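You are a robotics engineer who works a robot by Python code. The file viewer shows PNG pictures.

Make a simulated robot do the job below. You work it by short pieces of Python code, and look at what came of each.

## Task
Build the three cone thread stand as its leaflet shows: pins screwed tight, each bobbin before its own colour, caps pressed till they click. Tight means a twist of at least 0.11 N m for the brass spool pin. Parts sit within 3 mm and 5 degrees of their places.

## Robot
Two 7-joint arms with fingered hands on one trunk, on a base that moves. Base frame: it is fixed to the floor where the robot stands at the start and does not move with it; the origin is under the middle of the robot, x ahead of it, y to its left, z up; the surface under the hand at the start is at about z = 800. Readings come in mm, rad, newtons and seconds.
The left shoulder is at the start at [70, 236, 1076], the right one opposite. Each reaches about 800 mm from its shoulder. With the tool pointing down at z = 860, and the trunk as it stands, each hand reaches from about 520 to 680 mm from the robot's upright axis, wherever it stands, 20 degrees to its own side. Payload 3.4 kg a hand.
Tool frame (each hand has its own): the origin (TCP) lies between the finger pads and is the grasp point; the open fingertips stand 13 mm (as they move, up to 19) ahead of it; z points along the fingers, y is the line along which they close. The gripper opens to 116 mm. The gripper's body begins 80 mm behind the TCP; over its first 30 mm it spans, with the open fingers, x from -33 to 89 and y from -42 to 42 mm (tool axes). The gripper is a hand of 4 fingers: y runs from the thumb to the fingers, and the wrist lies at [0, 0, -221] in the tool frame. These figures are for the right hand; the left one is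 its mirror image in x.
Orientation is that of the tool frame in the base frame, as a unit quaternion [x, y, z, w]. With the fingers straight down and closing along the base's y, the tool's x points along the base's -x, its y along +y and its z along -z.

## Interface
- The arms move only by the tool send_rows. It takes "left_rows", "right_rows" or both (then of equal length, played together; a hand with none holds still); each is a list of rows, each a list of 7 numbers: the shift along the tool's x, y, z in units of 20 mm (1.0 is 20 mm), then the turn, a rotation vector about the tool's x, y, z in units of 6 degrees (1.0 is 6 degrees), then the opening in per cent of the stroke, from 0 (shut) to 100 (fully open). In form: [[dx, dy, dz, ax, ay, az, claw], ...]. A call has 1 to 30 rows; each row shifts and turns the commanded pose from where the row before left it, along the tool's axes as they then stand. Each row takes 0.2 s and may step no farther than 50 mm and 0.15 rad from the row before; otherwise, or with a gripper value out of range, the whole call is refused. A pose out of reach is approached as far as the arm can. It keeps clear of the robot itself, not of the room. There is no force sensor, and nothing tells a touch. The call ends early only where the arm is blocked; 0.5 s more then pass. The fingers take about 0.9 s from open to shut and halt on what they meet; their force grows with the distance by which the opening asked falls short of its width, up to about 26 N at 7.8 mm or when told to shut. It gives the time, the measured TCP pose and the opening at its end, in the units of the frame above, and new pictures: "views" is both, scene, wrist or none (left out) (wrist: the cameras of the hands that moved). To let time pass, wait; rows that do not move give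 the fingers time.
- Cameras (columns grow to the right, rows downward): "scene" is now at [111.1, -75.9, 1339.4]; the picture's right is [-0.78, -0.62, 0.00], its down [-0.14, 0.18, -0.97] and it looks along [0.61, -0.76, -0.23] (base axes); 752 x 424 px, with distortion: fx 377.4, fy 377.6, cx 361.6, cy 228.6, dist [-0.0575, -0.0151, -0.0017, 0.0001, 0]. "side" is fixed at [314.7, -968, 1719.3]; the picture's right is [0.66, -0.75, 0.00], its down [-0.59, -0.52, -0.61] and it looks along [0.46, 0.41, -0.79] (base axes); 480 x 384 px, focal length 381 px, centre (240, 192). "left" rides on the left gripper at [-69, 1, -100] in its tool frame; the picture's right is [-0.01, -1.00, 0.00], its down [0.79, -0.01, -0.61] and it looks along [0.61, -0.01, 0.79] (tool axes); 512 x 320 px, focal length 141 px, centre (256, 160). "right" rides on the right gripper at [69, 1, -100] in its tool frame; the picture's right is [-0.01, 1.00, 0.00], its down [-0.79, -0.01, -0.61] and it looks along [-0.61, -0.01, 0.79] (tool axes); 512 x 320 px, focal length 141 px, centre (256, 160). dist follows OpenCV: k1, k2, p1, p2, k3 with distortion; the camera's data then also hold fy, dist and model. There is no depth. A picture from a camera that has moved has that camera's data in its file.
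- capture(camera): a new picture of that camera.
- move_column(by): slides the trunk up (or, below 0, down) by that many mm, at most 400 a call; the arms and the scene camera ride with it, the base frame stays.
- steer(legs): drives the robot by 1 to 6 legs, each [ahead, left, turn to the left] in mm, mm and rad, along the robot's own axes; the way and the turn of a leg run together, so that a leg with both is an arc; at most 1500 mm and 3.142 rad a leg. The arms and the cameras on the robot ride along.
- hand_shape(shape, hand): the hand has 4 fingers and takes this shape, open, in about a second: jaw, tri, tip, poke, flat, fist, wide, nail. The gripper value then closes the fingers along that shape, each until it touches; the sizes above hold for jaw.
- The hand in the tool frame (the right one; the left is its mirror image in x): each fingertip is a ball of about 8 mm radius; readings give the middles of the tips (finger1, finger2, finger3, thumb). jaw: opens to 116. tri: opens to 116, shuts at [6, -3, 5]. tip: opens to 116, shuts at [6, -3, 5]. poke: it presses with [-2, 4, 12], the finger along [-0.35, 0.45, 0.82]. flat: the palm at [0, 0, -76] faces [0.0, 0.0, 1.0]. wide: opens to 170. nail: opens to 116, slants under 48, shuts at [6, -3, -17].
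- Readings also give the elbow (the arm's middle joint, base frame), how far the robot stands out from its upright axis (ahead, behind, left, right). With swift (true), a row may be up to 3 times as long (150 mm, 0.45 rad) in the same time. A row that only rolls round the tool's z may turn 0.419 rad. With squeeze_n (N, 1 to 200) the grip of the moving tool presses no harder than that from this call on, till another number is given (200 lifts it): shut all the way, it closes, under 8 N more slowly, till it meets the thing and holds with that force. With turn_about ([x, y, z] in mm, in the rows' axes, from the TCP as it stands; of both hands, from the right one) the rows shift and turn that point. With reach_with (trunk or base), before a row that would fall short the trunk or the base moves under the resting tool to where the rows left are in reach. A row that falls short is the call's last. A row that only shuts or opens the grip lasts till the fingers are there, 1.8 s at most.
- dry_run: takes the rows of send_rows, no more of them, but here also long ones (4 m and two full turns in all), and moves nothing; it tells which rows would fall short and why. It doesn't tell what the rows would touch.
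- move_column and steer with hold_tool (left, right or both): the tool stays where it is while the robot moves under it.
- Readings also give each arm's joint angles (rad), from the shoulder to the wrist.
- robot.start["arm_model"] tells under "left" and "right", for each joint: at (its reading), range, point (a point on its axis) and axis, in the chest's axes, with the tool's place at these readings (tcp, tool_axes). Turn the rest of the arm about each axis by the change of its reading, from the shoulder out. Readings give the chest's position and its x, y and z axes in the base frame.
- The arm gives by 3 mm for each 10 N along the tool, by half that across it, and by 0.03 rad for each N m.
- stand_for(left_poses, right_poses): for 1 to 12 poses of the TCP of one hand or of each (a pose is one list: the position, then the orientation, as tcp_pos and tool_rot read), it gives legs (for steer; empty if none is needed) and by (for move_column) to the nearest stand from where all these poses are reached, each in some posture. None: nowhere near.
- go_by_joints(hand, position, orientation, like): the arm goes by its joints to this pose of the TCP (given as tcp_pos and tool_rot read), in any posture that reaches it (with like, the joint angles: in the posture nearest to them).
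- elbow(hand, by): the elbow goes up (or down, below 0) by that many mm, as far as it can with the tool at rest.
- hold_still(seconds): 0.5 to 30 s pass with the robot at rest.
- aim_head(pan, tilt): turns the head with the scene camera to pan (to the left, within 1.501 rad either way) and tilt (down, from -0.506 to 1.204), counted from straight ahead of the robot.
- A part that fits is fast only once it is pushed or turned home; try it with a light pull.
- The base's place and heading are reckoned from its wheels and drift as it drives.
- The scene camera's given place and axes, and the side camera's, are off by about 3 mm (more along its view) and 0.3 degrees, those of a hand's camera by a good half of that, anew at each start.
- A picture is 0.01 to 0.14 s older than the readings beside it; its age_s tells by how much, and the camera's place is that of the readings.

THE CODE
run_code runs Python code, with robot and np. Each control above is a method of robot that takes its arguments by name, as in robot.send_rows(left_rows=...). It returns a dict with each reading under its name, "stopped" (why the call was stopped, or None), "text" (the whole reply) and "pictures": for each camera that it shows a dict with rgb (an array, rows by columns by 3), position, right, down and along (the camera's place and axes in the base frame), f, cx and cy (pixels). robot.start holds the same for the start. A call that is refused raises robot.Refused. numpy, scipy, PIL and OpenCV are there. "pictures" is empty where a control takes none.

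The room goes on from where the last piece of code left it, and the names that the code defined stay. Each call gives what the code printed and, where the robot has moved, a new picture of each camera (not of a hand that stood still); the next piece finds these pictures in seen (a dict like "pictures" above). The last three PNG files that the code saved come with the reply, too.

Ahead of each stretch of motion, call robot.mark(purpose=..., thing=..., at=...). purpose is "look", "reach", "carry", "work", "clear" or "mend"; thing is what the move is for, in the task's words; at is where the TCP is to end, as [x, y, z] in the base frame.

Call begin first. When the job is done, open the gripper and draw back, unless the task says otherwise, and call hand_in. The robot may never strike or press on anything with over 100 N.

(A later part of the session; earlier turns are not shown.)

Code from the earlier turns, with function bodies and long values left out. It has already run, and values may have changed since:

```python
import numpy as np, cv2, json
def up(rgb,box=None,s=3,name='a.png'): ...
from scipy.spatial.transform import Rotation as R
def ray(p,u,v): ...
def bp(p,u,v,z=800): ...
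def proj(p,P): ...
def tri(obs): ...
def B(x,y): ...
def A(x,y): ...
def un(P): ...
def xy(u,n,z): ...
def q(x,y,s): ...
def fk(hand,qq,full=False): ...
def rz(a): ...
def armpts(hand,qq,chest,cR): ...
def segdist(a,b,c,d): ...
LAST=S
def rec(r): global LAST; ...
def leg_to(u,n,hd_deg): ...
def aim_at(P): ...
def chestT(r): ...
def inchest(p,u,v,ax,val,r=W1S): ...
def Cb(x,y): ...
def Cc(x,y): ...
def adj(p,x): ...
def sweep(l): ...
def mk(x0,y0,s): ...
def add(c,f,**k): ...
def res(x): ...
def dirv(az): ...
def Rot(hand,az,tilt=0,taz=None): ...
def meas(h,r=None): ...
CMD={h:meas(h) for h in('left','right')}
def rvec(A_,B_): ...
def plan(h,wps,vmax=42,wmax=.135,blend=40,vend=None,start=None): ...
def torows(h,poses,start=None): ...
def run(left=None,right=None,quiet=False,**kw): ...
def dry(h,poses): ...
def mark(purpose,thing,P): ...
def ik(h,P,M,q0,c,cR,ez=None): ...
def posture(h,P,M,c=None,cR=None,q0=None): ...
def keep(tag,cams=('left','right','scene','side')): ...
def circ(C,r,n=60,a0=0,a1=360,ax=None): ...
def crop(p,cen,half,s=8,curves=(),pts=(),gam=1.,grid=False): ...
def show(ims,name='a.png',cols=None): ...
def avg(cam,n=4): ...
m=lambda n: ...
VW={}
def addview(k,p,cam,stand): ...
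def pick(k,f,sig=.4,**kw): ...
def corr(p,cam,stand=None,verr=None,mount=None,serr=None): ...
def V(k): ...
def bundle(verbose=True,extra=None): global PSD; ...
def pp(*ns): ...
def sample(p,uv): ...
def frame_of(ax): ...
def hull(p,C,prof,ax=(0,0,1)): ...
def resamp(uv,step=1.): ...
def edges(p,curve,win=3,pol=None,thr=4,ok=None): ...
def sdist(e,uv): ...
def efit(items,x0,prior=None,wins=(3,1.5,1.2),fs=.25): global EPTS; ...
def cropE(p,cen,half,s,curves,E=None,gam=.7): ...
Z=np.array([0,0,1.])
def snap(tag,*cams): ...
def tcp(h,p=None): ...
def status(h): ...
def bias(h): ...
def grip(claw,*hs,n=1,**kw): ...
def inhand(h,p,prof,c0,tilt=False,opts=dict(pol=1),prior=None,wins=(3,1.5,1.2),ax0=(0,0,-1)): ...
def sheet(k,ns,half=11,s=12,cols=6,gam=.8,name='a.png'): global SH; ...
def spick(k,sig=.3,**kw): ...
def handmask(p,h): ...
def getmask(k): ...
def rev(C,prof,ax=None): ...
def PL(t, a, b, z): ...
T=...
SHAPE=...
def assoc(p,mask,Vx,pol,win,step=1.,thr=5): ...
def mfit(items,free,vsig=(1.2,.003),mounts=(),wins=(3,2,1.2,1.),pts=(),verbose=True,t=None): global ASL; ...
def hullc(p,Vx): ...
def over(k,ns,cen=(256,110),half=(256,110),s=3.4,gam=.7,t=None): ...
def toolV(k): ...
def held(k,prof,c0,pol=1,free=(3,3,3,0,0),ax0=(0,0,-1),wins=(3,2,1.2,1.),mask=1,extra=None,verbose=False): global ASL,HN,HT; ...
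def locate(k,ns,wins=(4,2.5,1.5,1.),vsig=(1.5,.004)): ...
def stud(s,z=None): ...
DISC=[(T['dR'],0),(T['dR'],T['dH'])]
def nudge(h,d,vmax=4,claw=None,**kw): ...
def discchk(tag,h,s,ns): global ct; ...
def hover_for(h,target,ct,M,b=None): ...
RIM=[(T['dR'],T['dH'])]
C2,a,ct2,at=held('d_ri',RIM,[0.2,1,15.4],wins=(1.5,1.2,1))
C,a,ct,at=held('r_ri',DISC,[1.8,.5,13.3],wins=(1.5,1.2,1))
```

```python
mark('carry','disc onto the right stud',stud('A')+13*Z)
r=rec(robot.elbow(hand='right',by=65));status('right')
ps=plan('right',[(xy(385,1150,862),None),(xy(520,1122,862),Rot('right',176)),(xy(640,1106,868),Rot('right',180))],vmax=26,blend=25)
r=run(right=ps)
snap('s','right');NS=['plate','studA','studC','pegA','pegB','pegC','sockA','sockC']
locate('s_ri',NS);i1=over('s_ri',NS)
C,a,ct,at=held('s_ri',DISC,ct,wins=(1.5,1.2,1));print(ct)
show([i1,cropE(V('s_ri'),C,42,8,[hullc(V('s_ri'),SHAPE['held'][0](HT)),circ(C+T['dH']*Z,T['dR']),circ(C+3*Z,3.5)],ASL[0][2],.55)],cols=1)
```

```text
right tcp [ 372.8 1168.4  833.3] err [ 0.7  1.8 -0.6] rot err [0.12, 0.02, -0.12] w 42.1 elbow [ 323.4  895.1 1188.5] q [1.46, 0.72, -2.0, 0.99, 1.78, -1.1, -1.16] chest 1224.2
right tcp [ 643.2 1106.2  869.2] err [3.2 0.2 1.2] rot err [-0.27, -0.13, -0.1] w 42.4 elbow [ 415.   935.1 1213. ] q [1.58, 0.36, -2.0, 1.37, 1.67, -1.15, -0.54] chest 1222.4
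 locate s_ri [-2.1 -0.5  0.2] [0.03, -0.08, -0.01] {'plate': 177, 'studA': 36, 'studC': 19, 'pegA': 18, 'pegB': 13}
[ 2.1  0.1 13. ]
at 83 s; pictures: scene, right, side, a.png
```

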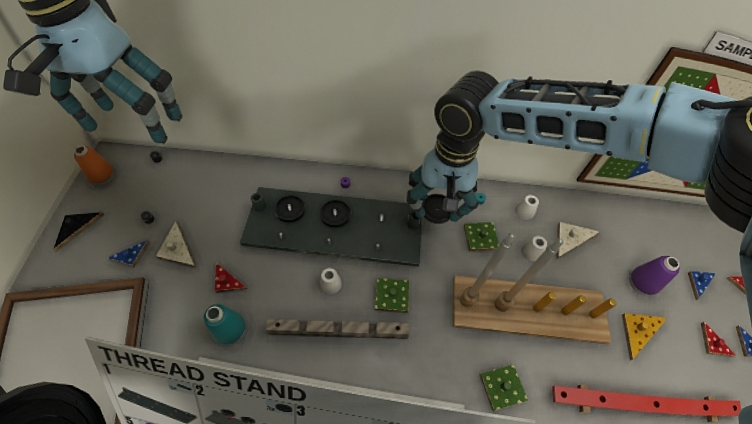

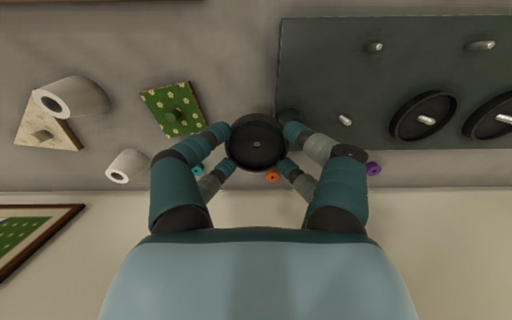

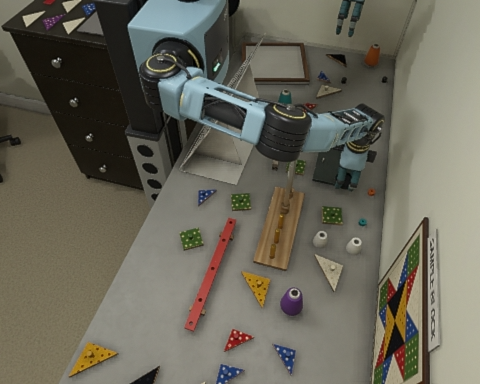

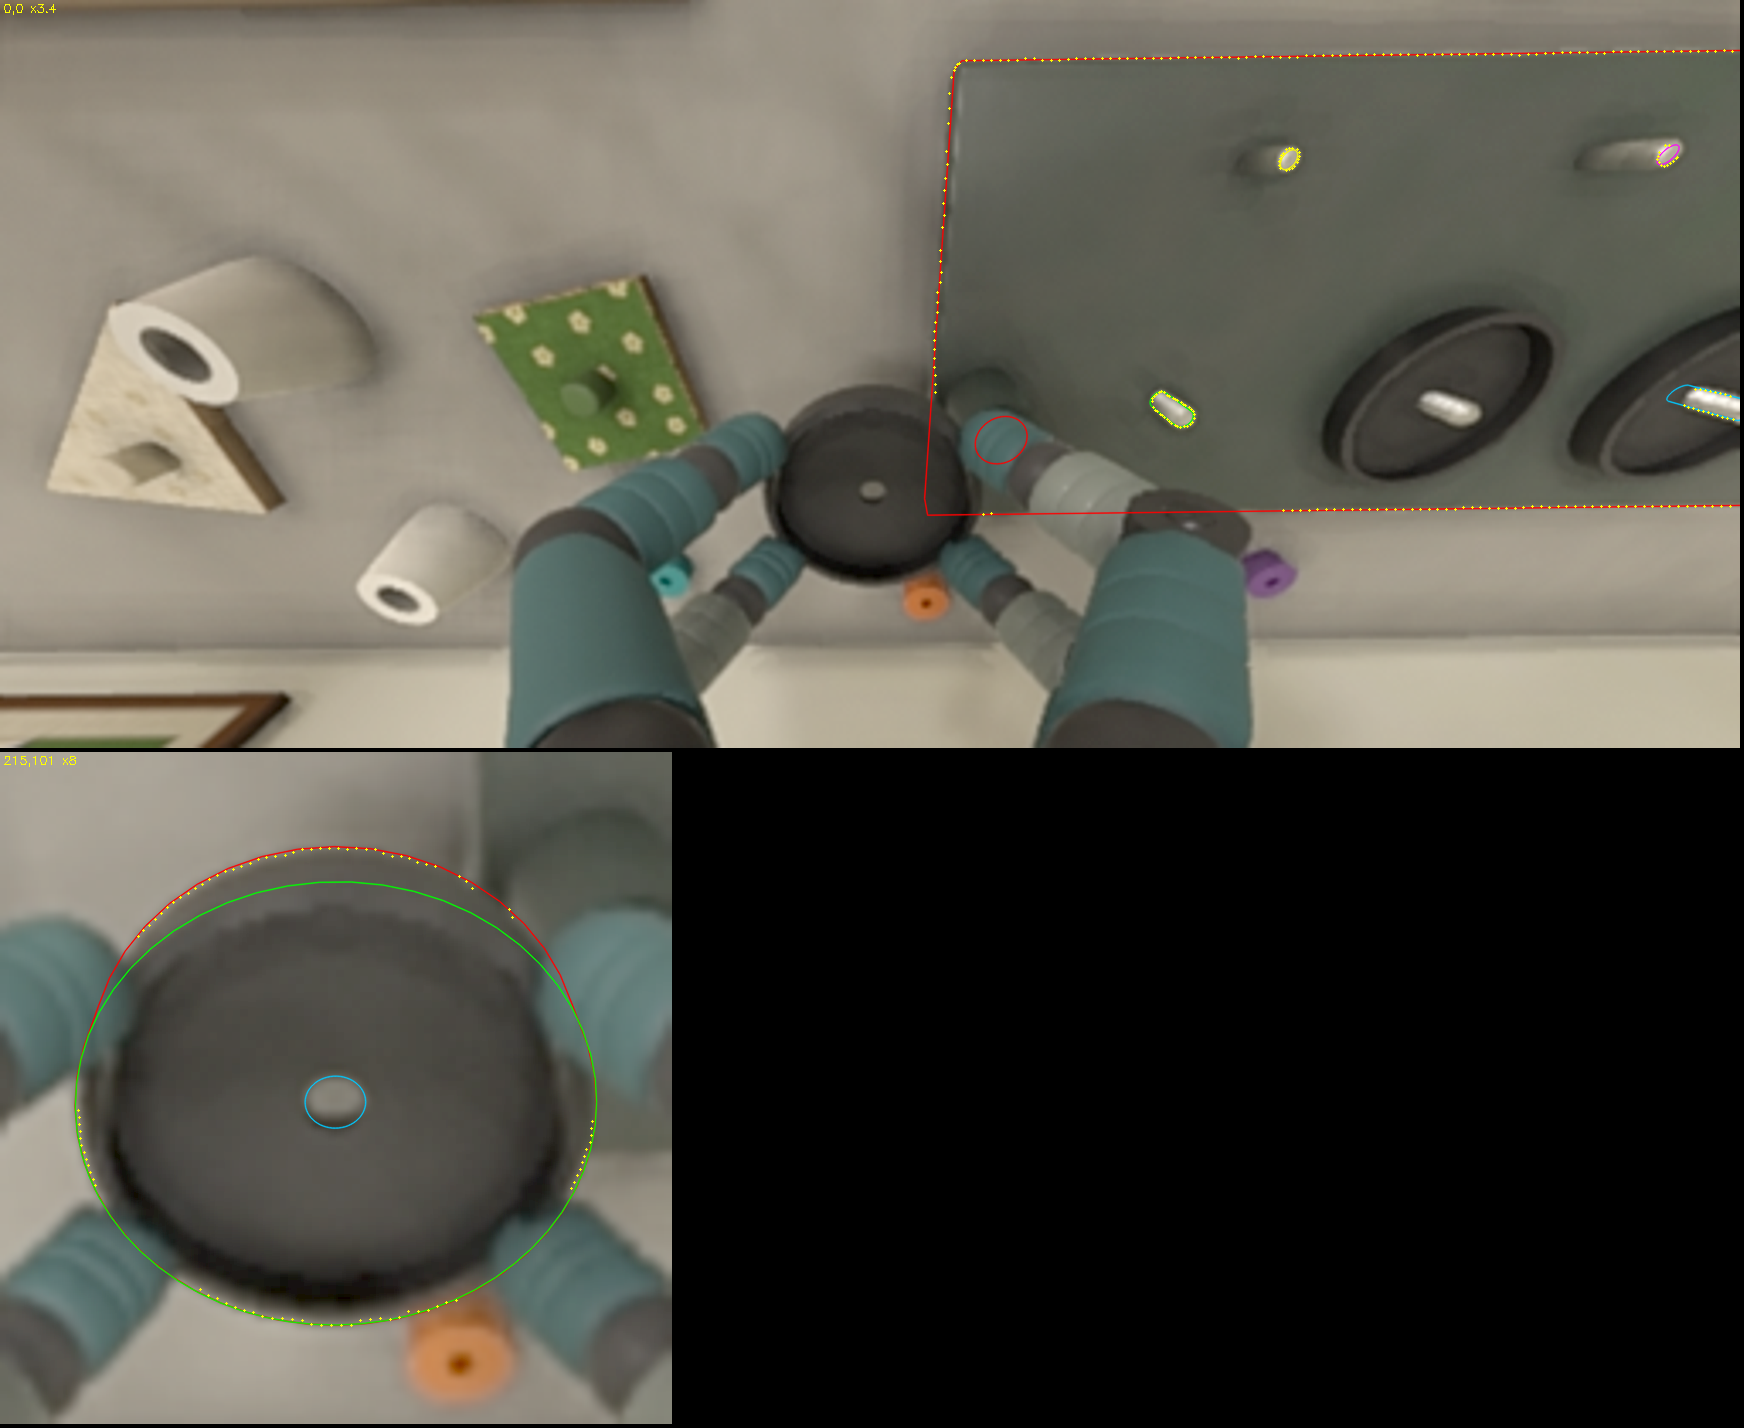

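```python
for i,s in enumerate('ABC'): SHAPE['stud'+s]=(lambda t,i=i:rev(PL(t,(i-1)*t['sp'],0,0),[(t['sR'],t['pH']+3.2),(t['sR'],t['sH'])]),-1)
d=stud('A')+4.5*Z-C;G=CMD['right'][0]+d
r=run(right=plan('right',[(G*[1,1,0]+868*Z,None),(G,None)],vmax=24,blend=10))
def discchk(tag,h,s,ns):
    global ct
    snap(tag,h);k=tag+'_'+h[:2];locate(k,ns)
    C,a,ct,at=held(k,DISC,ct,wins=(1.5,1.2,1));print('disc',un(C),ct,'to go',un(stud(s)-C))
    show([crop(V(k),C,40,9,gam=.5),crop(V(k),C,40,9,curves=[hullc(V(k),SHAPE['held'][0](HT)),circ(C+3*Z,3.5),circ(C,3.5),circ(stud(s),3)],gam=.5)]);return C
NS=['plate','studB','studC','pegA','pegB','pegC','sockC']
C=discchk('t','right','A',NS)
```

```text
right tcp [ 737.6 1099.1  845. ] err [ 0.4  0.6 -0.7] rot err [-0.11, -0.03, 0.06] w 42.4 elbow [ 503.4  936.8 1186.9] q [1.46, 0.04, -1.96, 1.07, 1.66, -1.17, -0.5] chest 1226.4
 locate t_ri [-0.  -0.1  1.3] [-0.1, -0.04, 0.01] {'plate': 227, 'studB': 26, 'studC': 41, 'pegA': 20, 'pegB': 13}
disc [ 737.5 1096.8  833.8] [ 2.4 -0.  12.7] to go [ 1.1 -0.8 -4.1]
at 85 s; pictures: scene, right, side, a.png
```

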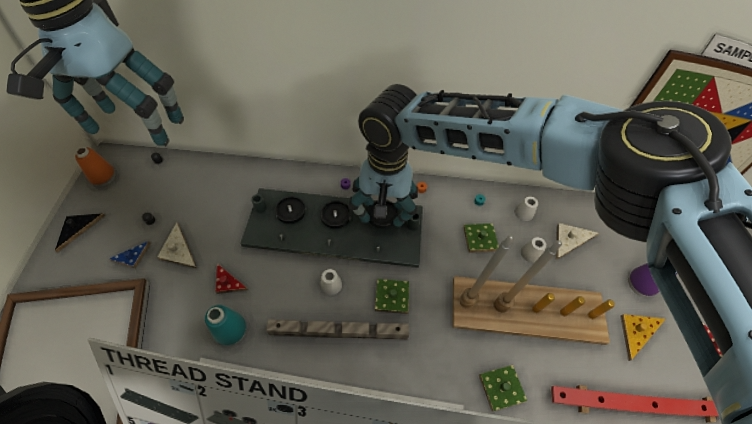

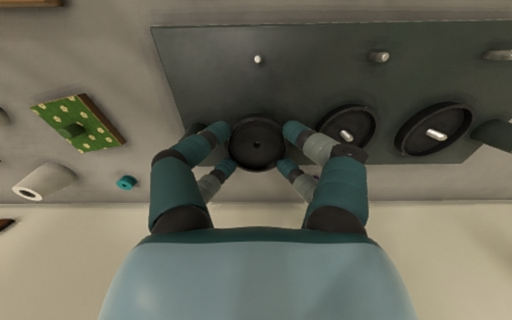

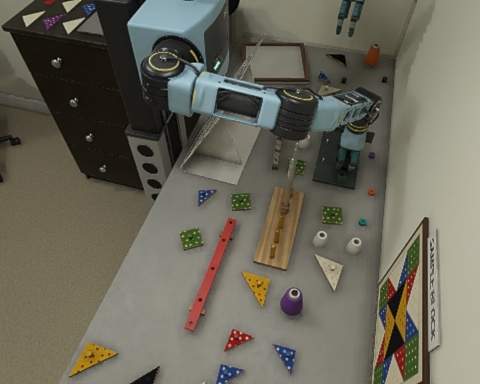

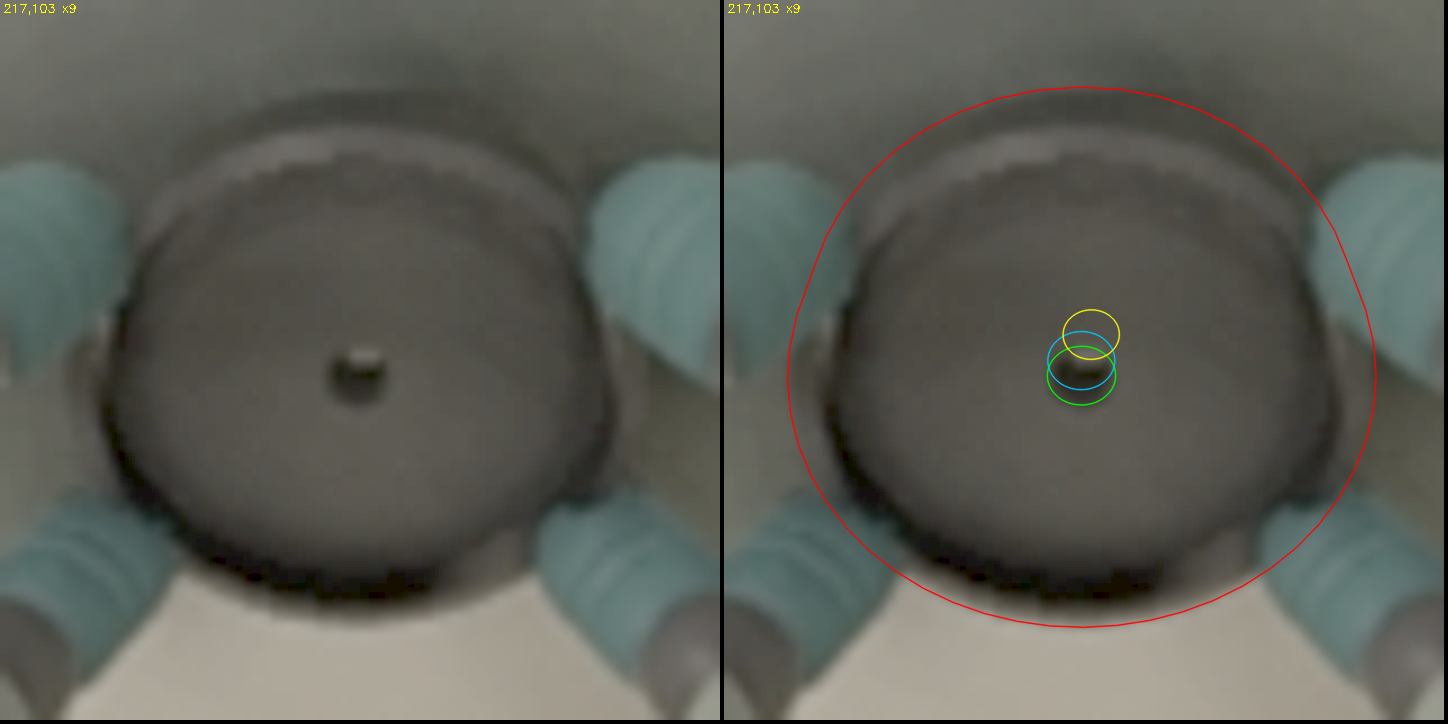

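```python
p0=CMD['right'][0]+xy(1.0,-.4,0)
r=run(right=plan('right',[(p0-2*Z,None),(p0-9*Z,None)],vmax=2.5,blend=.5))
C=discchk('u','right','A',NS)
```

```text
right tcp [ 738.7 1099.   838.6] err [0.6 0.9 1.8] rot err [-0.1, -0.07, 0.01] w 42.8 elbow [ 504.8  935.2 1178.1] q [1.44, 0.03, -1.97, 1.05, 1.65, -1.16, -0.5] chest 1226.4
 locate u_ri [ 0.  -0.9 -0.4] [-0.02, -0.05, -0.02] {'plate': 241, 'studB': 14, 'studC': 40, 'pegA': 19, 'pegB': 14}
disc [ 738.7 1095.8  825.7] [ 2.5 -0.1 12.6] to go [-0.1  0.3  4. ]
at 88 s; pictures: scene, right, side, a.png
```

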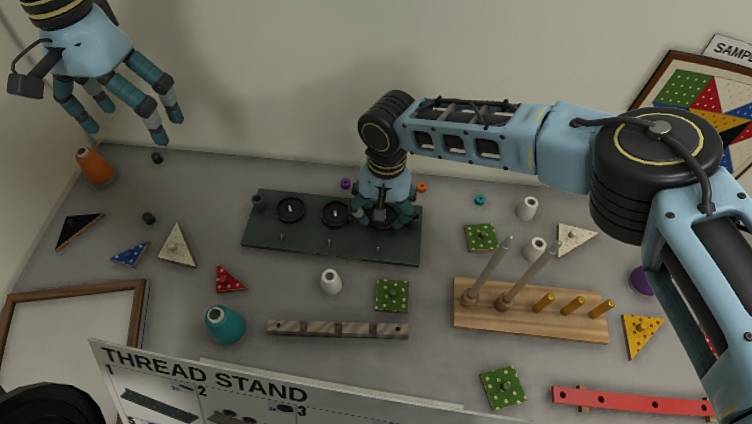

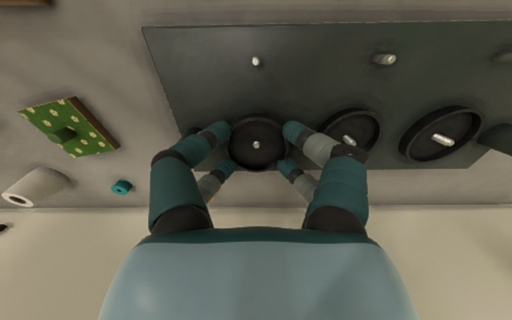

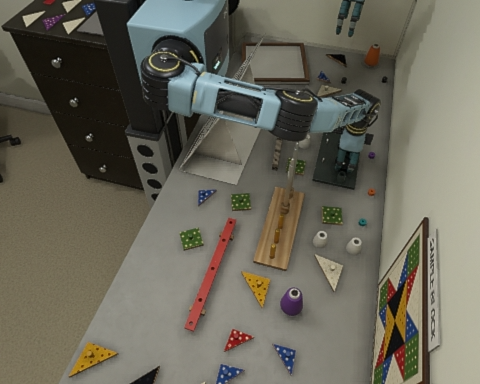

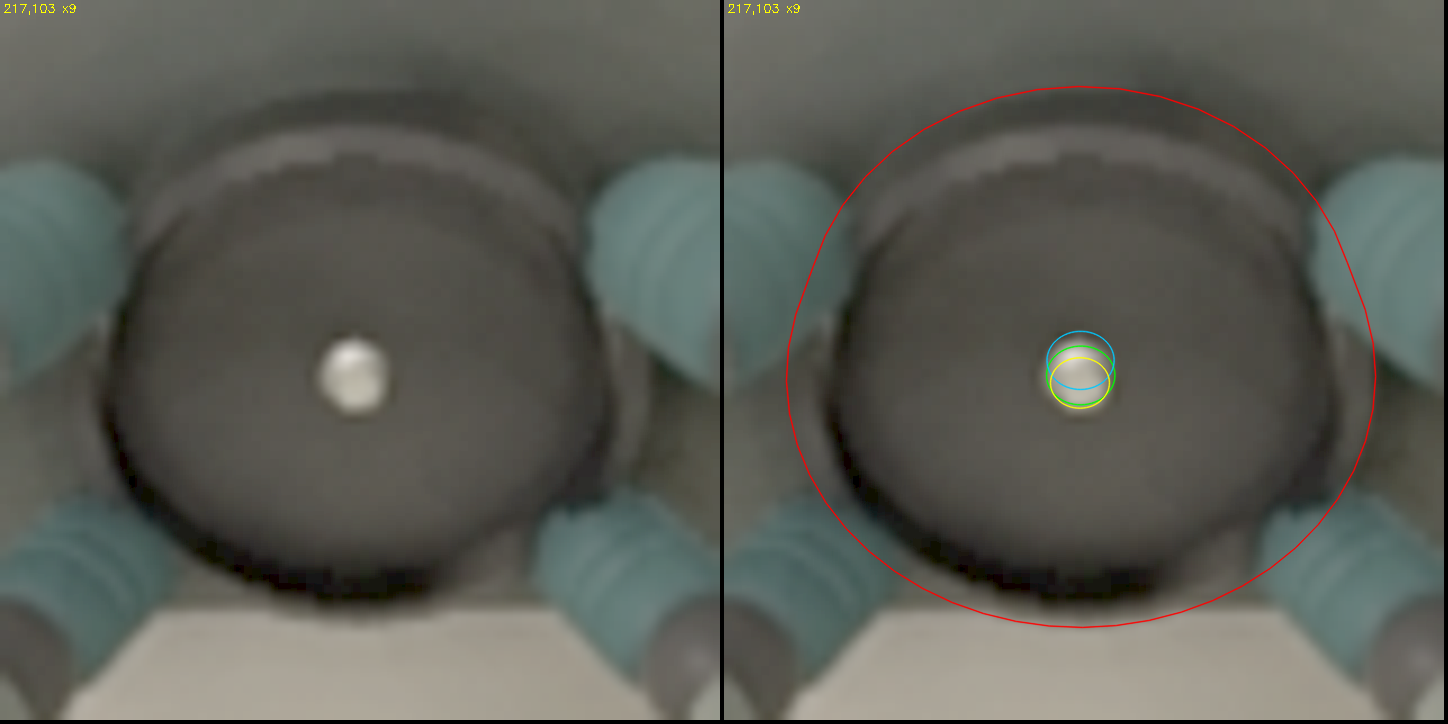

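```python
r=nudge('right',xy(0,.2,-(C[2]-T['zt']-T['pH']-.2)),vmax=5)
mark('clear','disc',xy(690,1100,930))
r=grip(47,'right',n=2)
r=run(right=plan('right',[(CMD['right'][0]+55*Z,None,47),(xy(660,1095,935),Rot('right',172),35)],blend=30,vmax=30))
def pq(P,M): return [float(v) for v in np.r_[P,R.from_matrix(M).as_quat()]]
PIN=np.array([19.,0,4.5])
poses=[pq(xy(u_,956,864)-Rot('right',140)@PIN,Rot('right',140)) for u_ in(365,461)]+[pq(stud('C',64)-Rot('right',a)@PIN,Rot('right',a)) for a in(45,135,225,315)]
print(robot.stand_for(right_poses=poses))
def stand(u0,n0,phi,cz): return xy(u0,n0,cz),rz(np.radians(-65.2+phi))
def track(h,poses,q0,c,cR):
    out=[];qq=np.array(q0)
    for P,M in poses: qq,e=ik(h,P,M,qq,c,cR);out.append((qq,e,un(armpts(h,qq,c,cR)[1])))
    return out
for phi,cz in[(40,1200),(45,1200),(45,1225),(50,1225),(55,1225)]:
    n0=534+57*np.cos(np.radians(phi))-100*np.sin(np.radians(phi));c,cR=stand(655,n0,phi,cz);print(phi,cz,round(n0))
    W=[(stud('C',64),225),(stud('C',64),45),(xy(700,1095,900),140),(xy(550,1075,900),140),(xy(430,1040,900),140),(xy(365,956,890),140),(xy(365,956,864),140),(xy(461,956,864),140)]
    for (qq,e,el),w in zip(track('right',[(p-Rot('right',a)@PIN,Rot('right',a)) for p,a in W],[1.5,.3,-1.9,.8,1.6,-1.2,-.5],c,cR),W): print('   ',un(w[0]),round(e,1),qq.round(2).tolist(),el)
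```

```text
right tcp [ 738.3 1099.   828.5] err [0.1 0.7 3.5] rot err [-0.08, -0.07, -0.12] w 42.8 elbow [ 511.1  937.3 1172.6] q [1.41, 0.02, -1.97, 1.02, 1.64, -1.14, -0.51] chest 1227.1
right tcp [ 738.3 1099.4  828.5] err [0.2 1.1 3.5] rot err [-0.15, -0.2, -0.1] w 54.3 elbow [ 511.1  937.3 1172.6] q [1.41, 0.02, -1.97, 1.03, 1.64, -1.14, -0.51] chest 1227.1
right tcp [ 660.  1096.   936.9] err [0.  1.  1.9] rot err [-0.2, 0.21, -0.21] w 41.2 elbow [ 411.4  934.8 1246.4] q [1.68, 0.38, -1.92, 1.47, 1.71, -1.27, -0.34] chest 1222.6
{'stopped': None, 'text': 'legs: [[-150.0, -75.0, 0.0], [0.0, 0.0, 1.571]]\nby: -100.0', 'legs': [[-150.0, -75.0, 0.0], [0.0, 0.0, 1.571]], 'by': -100.0, 'pictures': {}}
40 1200 513
    [ 914.1 1095.5  865.3] 0.0 [1.42, 0.09, -1.78, 0.38, 1.73, -1.35, -1.37] [ 695.8  921.1 1153.7]
    [ 914.1 1095.5  865.3] 0.0 [1.57, 0.35, -2.01, 0.94, 1.85, -1.22, 2.03] [ 637.5  963.5 1189.1]
    [ 700. 1095.  900.] 0.0 [1.76, 1.12, -2.05, 1.65, 1.64, -1.26, 0.32] [ 429.5  974.9 1215.6]
    [ 550. 1075.  900.] 0.0 [1.77, 1.66, -2.0, 1.9, 1.48, -1.37, 0.08] [ 311.8  895.4 1190. ]
    [ 430. 1040.  900.] 0.0 [1.71, 2.06, -1.9, 2.0, 1.43, -1.41, -0.22] [ 258.7  799.8 1177.5]
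    [365. 956. 890.] 0.0 [1.61, 2.45, -1.88, 2.19, 1.38, -1.36, -0.41] [ 245.8  693.6 1184.6]
    [365. 956. 864.] 0.0 [1.62, 2.42, -1.97, 2.16, 1.33, -1.29, -0.4] [ 245.6  699.9 1180.2]
    [461. 956. 864.] 0.0 [1.67, 2.22, -2.05, 2.31, 1.25, -1.32, -0.03] [ 248.8  756.1 1173.1]
45 1200 504
    [ 914.1 1095.5  865.3] 0.0 [1.45, 0.34, -1.81, 0.67, 1.72, -1.32, -1.25] [ 677.4  950.5 1163.6]
    [ 914.1 1095.5  865.3] 0.0 [1.59, 0.52, -2.02, 1.06, 1.82, -1.2, 2.07] [ 635.1  973.7 1194.3]
    [ 700. 1095.  900.] 0.0 [1.76, 1.28, -2.03, 1.69, 1.6, -1.29, 0.3] [ 429.9  969.7 1208.4]
    [ 550. 1075.  900.] 0.0 [1.74, 1.8, -1.94, 1.91, 1.46, -1.39, 0.04] [ 320.2  884.4 1184.7]
    [ 430. 1040.  900.] 0.0 [1.67, 2.18, -1.86, 1.98, 1.44, -1.4, -0.28] [ 273.7  791.4 1179.8]
    [365. 956. 890.] 0.0 [1.58, 2.56, -1.86, 2.15, 1.4, -1.34, -0.47] [ 264.2  688.6 1190.2]
    [365. 956. 864.] 0.0 [1.6, 2.53, -1.95, 2.12, 1.35, -1.28, -0.46] [ 264.   694.5 1183.8]
    [461. 956. 864.] 0.0 [1.65, 2.36, -2.02, 2.29, 1.26, -1.32, -0.1] [ 265.   742.4 1174.1]
45 1225 504
    [ 914.1 1095.5  865.3] 0.0 [1.4, 0.3, -1.8, 0.58, 1.72, -1.28, -1.29] [ 686.2  942.1 1173.9]
    [ 914.1 1095.5  865.3] 0.0 [1.53, 0.49, -2.01, 1.01, 1.8, -1.17, 2.05] [ 640.5  970.8 1204.3]
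    [ 700. 1095.  900.] 0.0 [1.7, 1.26, -2.03, 1.66, 1.58, -1.23, 0.3] [ 435.4  972.  1227.4]
    [ 550. 1075.  900.] 0.0 [1.67, 1.77, -1.97, 1.89, 1.46, -1.29, 0.04] [ 324.3  889.9 1212.1]
    [ 430. 1040.  900.] 0.0 [1.6, 2.15, -1.9, 1.95, 1.44, -1.29, -0.27] [ 275.6  799.3 1212.7]
    [365. 956. 890.] 0.0 [1.51, 2.51, -1.93, 2.12, 1.4, -1.21, -0.45] [ 263.   701.9 1228.4]
    [365. 956. 864.] 0.0 [1.53, 2.47, -2.02, 2.08, 1.35, -1.15, -0.44] [ 262.7  710.5 1220.8]
    [461. 956. 864.] 0.0 [1.59, 2.3, -2.08, 2.25, 1.23, -1.2, -0.07] [ 266.1  757.6 1209. ]
50 1225 494
    [ 914.1 1095.5  865.3] 0.0 [1.42, 0.5, -1.83, 0.77, 1.72, -1.25, -1.23] [ 677.9  959.4 1182. ]
    [ 914.1 1095.5  865.3] 0.0 [1.54, 0.66, -1.99, 1.12, 1.75, -1.16, 2.08] [ 638.4  978.4 1206.7]
    [ 700. 1095.  900.] 0.0 [1.66, 1.42, -1.97, 1.69, 1.55, -1.25, 0.27] [ 437.2  964.3 1220.8]
    [ 550. 1075.  900.] 0.0 [1.6, 1.91, -1.91, 1.88, 1.46, -1.29, -0.01] [ 335.4  879.6 1214.3]
    [ 430. 1040.  900.] 0.0 [1.54, 2.26, -1.88, 1.92, 1.47, -1.26, -0.33] [ 292.6  793.5 1221.1]
    [365. 956. 890.] 0.0 [1.36, 2.57, -1.92, 2.08, 1.5, -1.08, -0.51] [ 283.9  711.5 1260.9]
    [365. 956. 864.] 0.0 [1.39, 2.52, -2.01, 2.04, 1.46, -1.02, -0.49] [ 282.8  721.5 1251. ]
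    [461. 956. 864.] 0.0 [1.43, 2.38, -2.02, 2.23, 1.31, -1.08, -0.11] [ 285.5  760.9 1239.1]
55 1225 485
    [ 914.1 1095.5  865.3] 0.0 [1.44, 0.68, -1.85, 0.9, 1.72, -1.23, -1.19] [ 674.9  969.1 1188.9]
    [ 914.1 1095.5  865.3] 0.0 [1.55, 0.83, -1.99, 1.21, 1.72, -1.16, 2.09] [ 638.1  982.5 1209.7]
    [ 700. 1095.  900.] 0.0 [1.62, 1.57, -1.92, 1.71, 1.53, -1.27, 0.24] [ 441.8  954.8 1217.6]
    [ 550. 1075.  900.] 0.0 [1.55, 2.03, -1.87, 1.87, 1.48, -1.27, -0.06] [ 348.8  869.4 1219.1]
    [ 430. 1040.  900.] 0.0 [1.51, 2.36, -1.87, 1.88, 1.51, -1.23, -0.39] [ 311.2  788.1 1228.5]
    [365. 956. 890.] 0.0 [1.09, 2.57, -1.94, 2.02, 1.72, -0.84, -0.6] [ 318.   743.  1315.7]
    [365. 956. 864.] 0.0 [1.12, 2.5, -2.02, 1.98, 1.68, -0.78, -0.57] [ 315.8  756.2 1303.4]
    [461. 956. 864.] 0.0 [1.11, 2.39, -1.93, 2.19, 1.46, -0.83, -0.14] [ 320.7  787.2 1297. ]
at 93 s; pictures: scene, right, side
```

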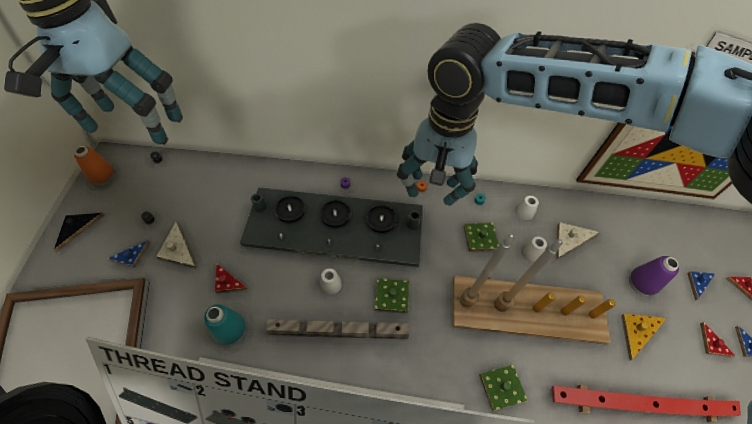

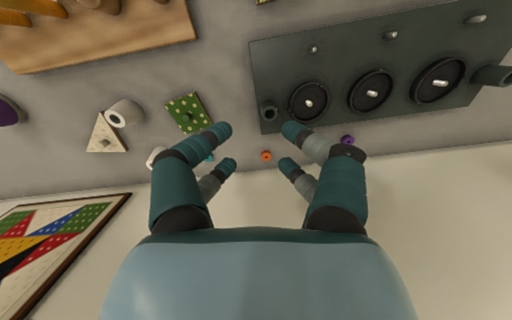

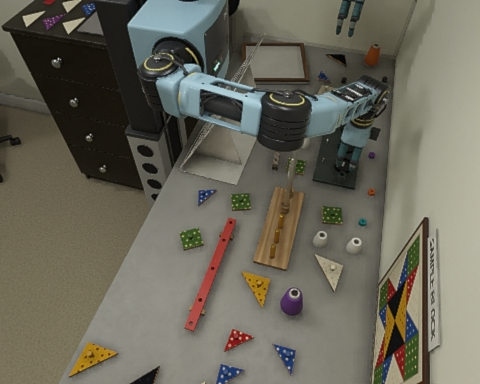

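```python
M=Rot('right',140);G=xy(366,956.5,872+22)-M@PIN
mark('reach','brass spool pin',G-32*Z)
ps=plan('right',[(xy(440,1088,930),Rot('right',152),30),(G+20*Z,M,26),(G,None,25)],blend=45,vmax=36)
print(dry('right',ps).split('\n')[0])
r=run(right=ps);print(LAST['right_fingertips'])
snap('v','right')
T.update(p1u=461.,p1n=956.3,p2u=413.5,p2n=956.3,p3u=366.,p3n=956.5,pR=6.5,pz0=812.5,pz1=872.)
for s in'123': SHAPE['pin'+s]=(lambda t,s=s:rev(xy(t['p'+s+'u'],t['p'+s+'n'],0),[(t['pR'],t['pz0']),(t['pR'],t['pz1']-.6),(t['pR']-.6,t['pz1'])]),(-.2,0,1))
mfit({'v_ri':['pin1','pin2','pin3'],'a_ri':['pin1','pin2','pin3','plate','disc2'][:4],'R2':['pin1','pin2','pin3','plate']},{k:2 for k in('p1u','p1n','p2u','p2n','p3u','p3n','pR','pz0','pz1')},vsig=(1,.003))
show([over('v_ri',['pin1','pin2','pin3'],cen=(285,100),half=(110,90),s=5),over('a_ri',['pin1','pin2','pin3'],cen=(455,50),half=(57,50),s=6)])
```

```text
every row is in reach
right tcp [354.  972.4 899.1] err [0.3 1.4 0.6] rot err [-0.01, 0.34, -0.23] w 28.3 elbow [ 206.7  723.  1222.7] q [1.82, 1.5, -2.18, 2.07, 1.41, -1.25, -0.25] chest 1226.9
[[19.5, 23.3, 5.4], [-17.9, 22.1, 4.0], [-19.3, -22.8, 4.9], [19.4, -22.9, 4.8]]
med 0.115 n 943 p1u=461.13±0.64 p1n=957.08±0.33 p2u=413.04±0.54 p2n=957.15±0.35 p3u=365.15±0.48 p3n=957.34±0.38 pR=6.66±0.03 pz0=812.89±0.70 pz1=871.19±0.59
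  verr v_ri [0.  0.1 1.1] [0.17, 0.07, 0.04]
  verr a_ri [-0.4 -0.6 -0.9] [0.16, 0.08, -0.05]
  verr R2 [-0.5 -0.   0.2] [0.02, -0.03, -0.15]
at 97 s; pictures: scene, right, side, a.png
```

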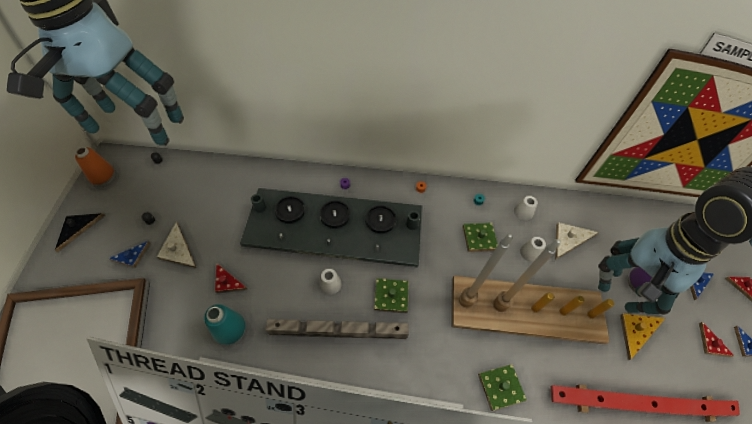

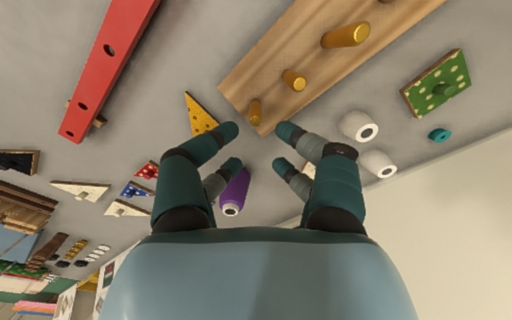

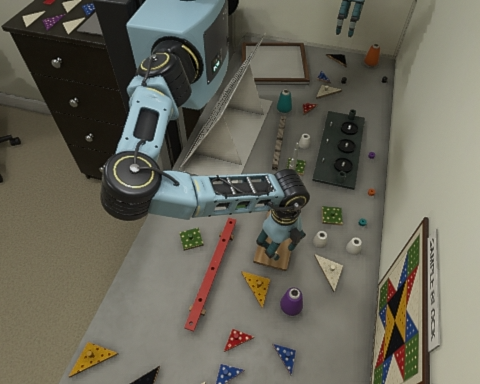

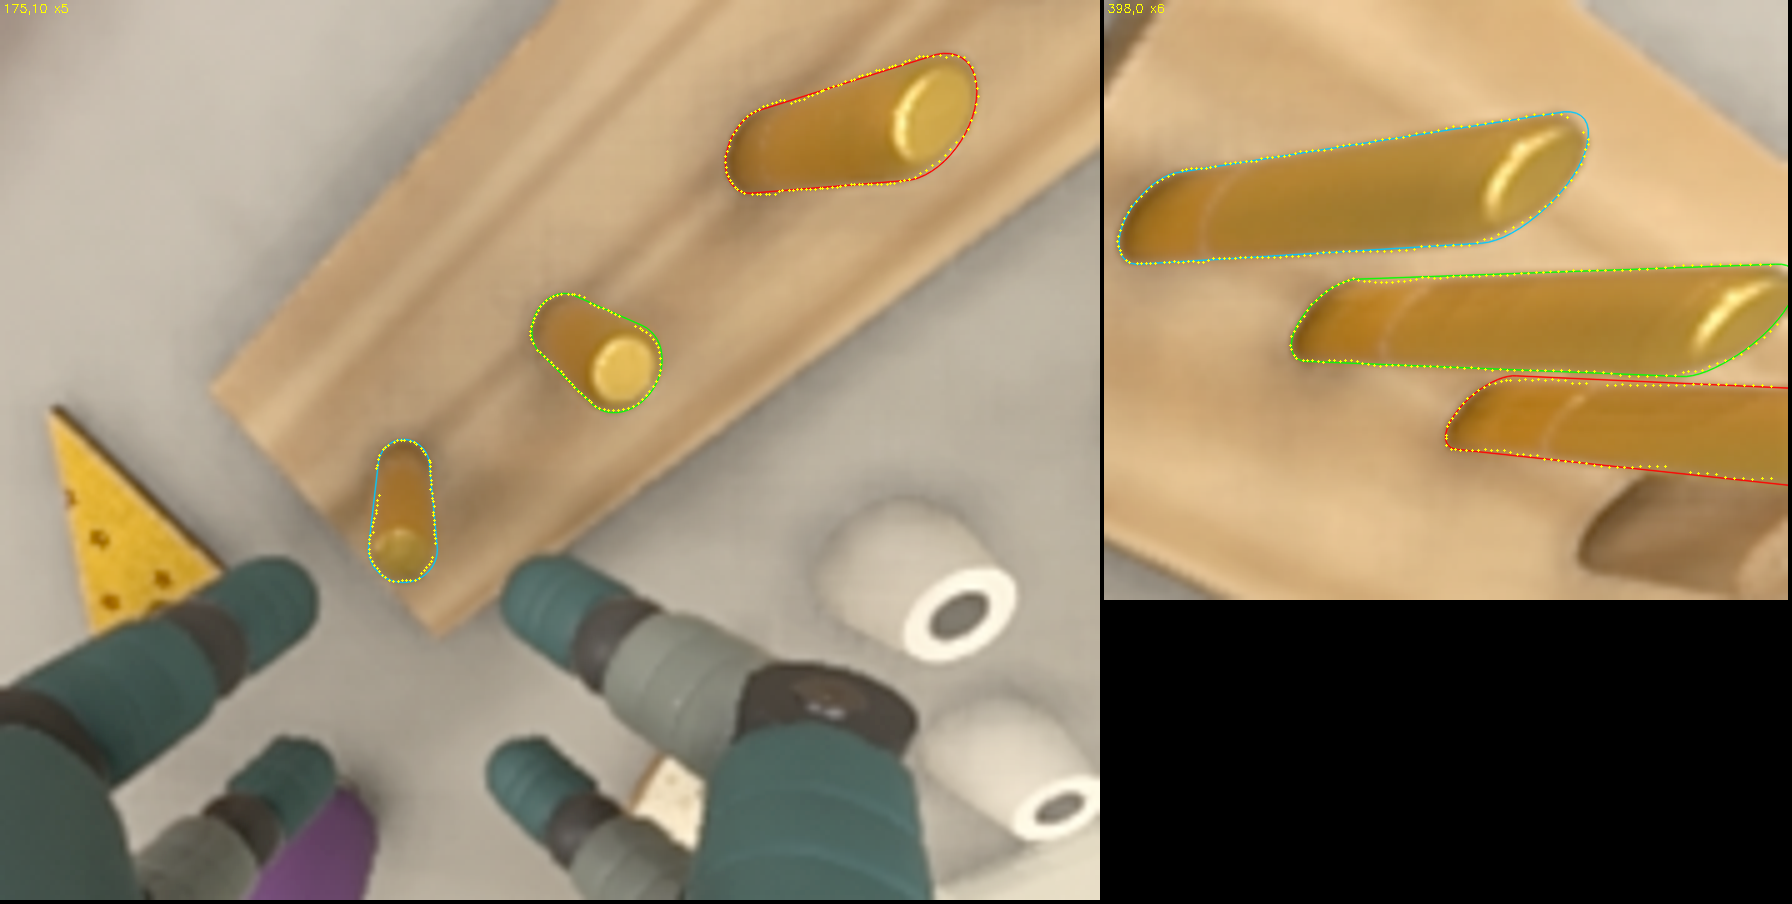

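```python
def tipcal(h,ks,show_k=None):
    obs=[]
    for k in ks:
        p=corr(VW[k][0],h);P,M=tcp(h,VW[k][0]);st=VW[k][0]['state'];F=np.array(st[h+'_fingertips']);yy=np.mean([np.abs(F[:,1]).mean(),st[h+'_grip_width']/2+8])
        for f in F: obs.append((k,p,P,M,np.array([19*np.sign(f[0]),yy*np.sign(f[1]),5.])))
    def outline(o,x):
        k,p,P,M,f=o;C=P+M@(f+x[:3]);d=C-p['position'];L=np.linalg.norm(d);a,e=frame_of(d);r=x[3]
        return circ(C-a*r*r/L,r*np.sqrt(1-r*r/L/L),60,ax=e)
    its=[]
    for o in obs:
        k,p,P,M,f=o;kn=np.array([f[0],np.sign(f[1])*(44+.33*abs(f[1])),-48]);dv=proj(p,P+M@f)-proj(p,P+M@(f+.2*(kn-f)));dv/=np.linalg.norm(dv)
        its.append((p,lambda x,o=o:outline(o,x),dict(pol=(1,-.3,-.3),ok=lambda e,nn,dv=dv:nn@dv>-.05,thr=3)))
    x,e,n=efit(its,[0,0,0,8.],prior=[5,5,5,1],wins=(3,2,1.5,1.2));print(h,x.round(2).tolist(),round(e,2),n)
    i=[j for j,o in enumerate(obs) if o[0]==show_k]
    return x,cropE(obs[i[0]][1],(256,148),(100,40),8,[outline(obs[j],x) for j in i],np.vstack([EPTS[j] for j in i]))
xr,i1=tipcal('right',['a_ri','m_ri','b_ri','v_ri','n_ri','R2'],'v_ri')
xl,i2=tipcal('left',['a_le','b_le','h_le','L2'],'b_le')
show([i1,i2],cols=1)
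```

```text
right [-0.81, 0.31, 1.83, 7.62] 0.23 [30, 25, 25, 31, 31, 26, 23, 31, 25, 26, 25, 31, 31, 23, 22, 31, 31, 21, 22, 31, 31, 24, 25, 30]
left [0.86, 0.82, 1.03, 7.74] 0.2 [29, 23, 25, 33, 33, 22, 23, 33, 33, 22, 25, 33, 24, 27, 25, 34]
at 97 s; pictures: a.png
```

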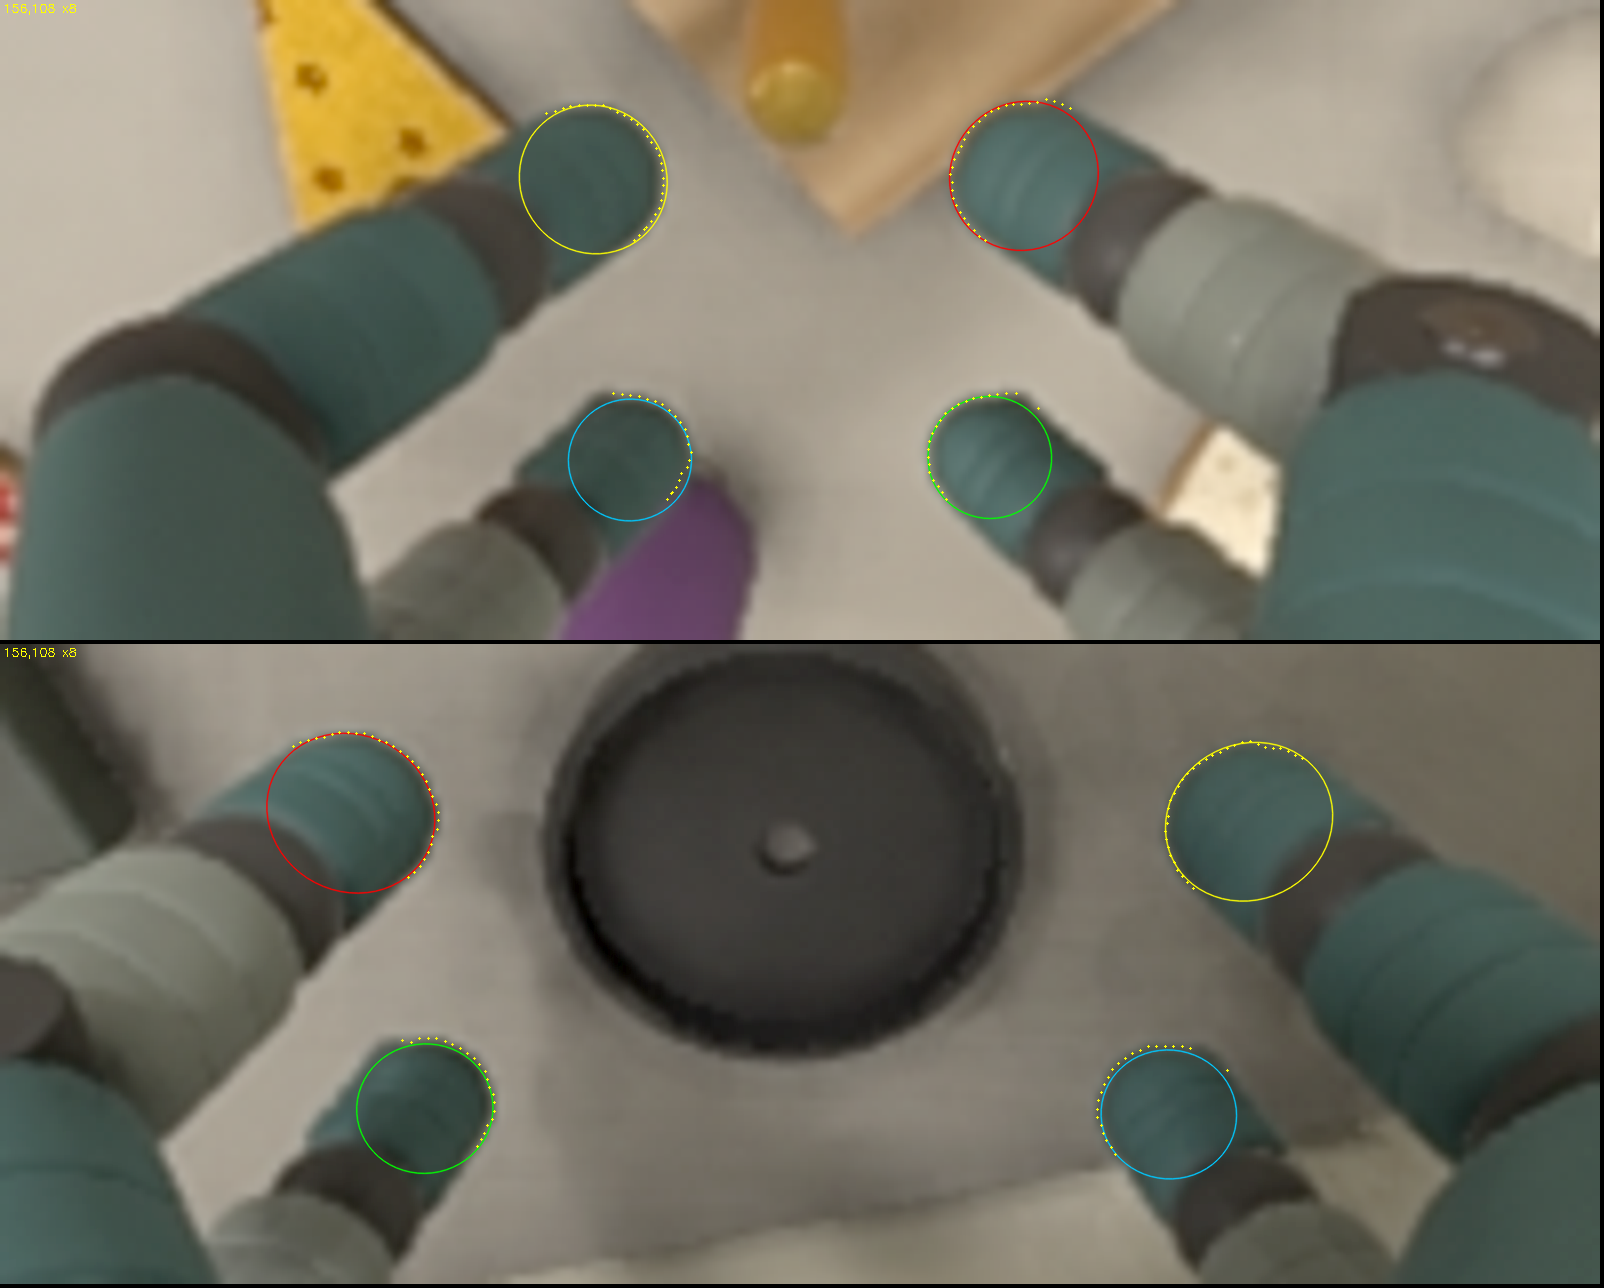

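```python
PIN=np.array([18.7,.3,5.5]);PL_=T['pz1']-T['pz0'];PINP=[(T['pR'],0),(T['pR'],PL_-.6),(T['pR']-.6,PL_)];BR_=(-.2,0,1)
P,M=toolV('v_ri');tg=xy(T['p3u'],T['p3n'],T['pz1']-14)
G=CMD['right'][0]+tg-(P+M@PIN)
r=run(right=plan('right',[(G+22*Z,None,23),(G,None,19)],vmax=12,blend=4))
snap('w','right');mfit({'w_ri':['pin1','pin2','pin3']},{},vsig=(1.5,.003));P,M=toolV('w_ri');print('pin from pinch',M.T@(tg-P)-PIN)
show([over('w_ri',['pin1','pin2','pin3'],cen=(285,100),half=(110,90),s=5)])
```

```text
right tcp [351.5 971.7 862.1] err [-1.1  1.3  1.1] rot err [-0.16, 0.3, -0.22] w 21.7 elbow [ 211.5  735.1 1218.7] q [1.74, 1.45, -2.21, 2.02, 1.38, -1.13, -0.24] chest 1226.9
med 0.201 n 351 
  verr w_ri [1.9 0.1 1.2] [0.22, 0.13, 0.14]
pin from pinch [-0.5 -0.3  0.6]
at 99 s; pictures: scene, right, side, a.png
```

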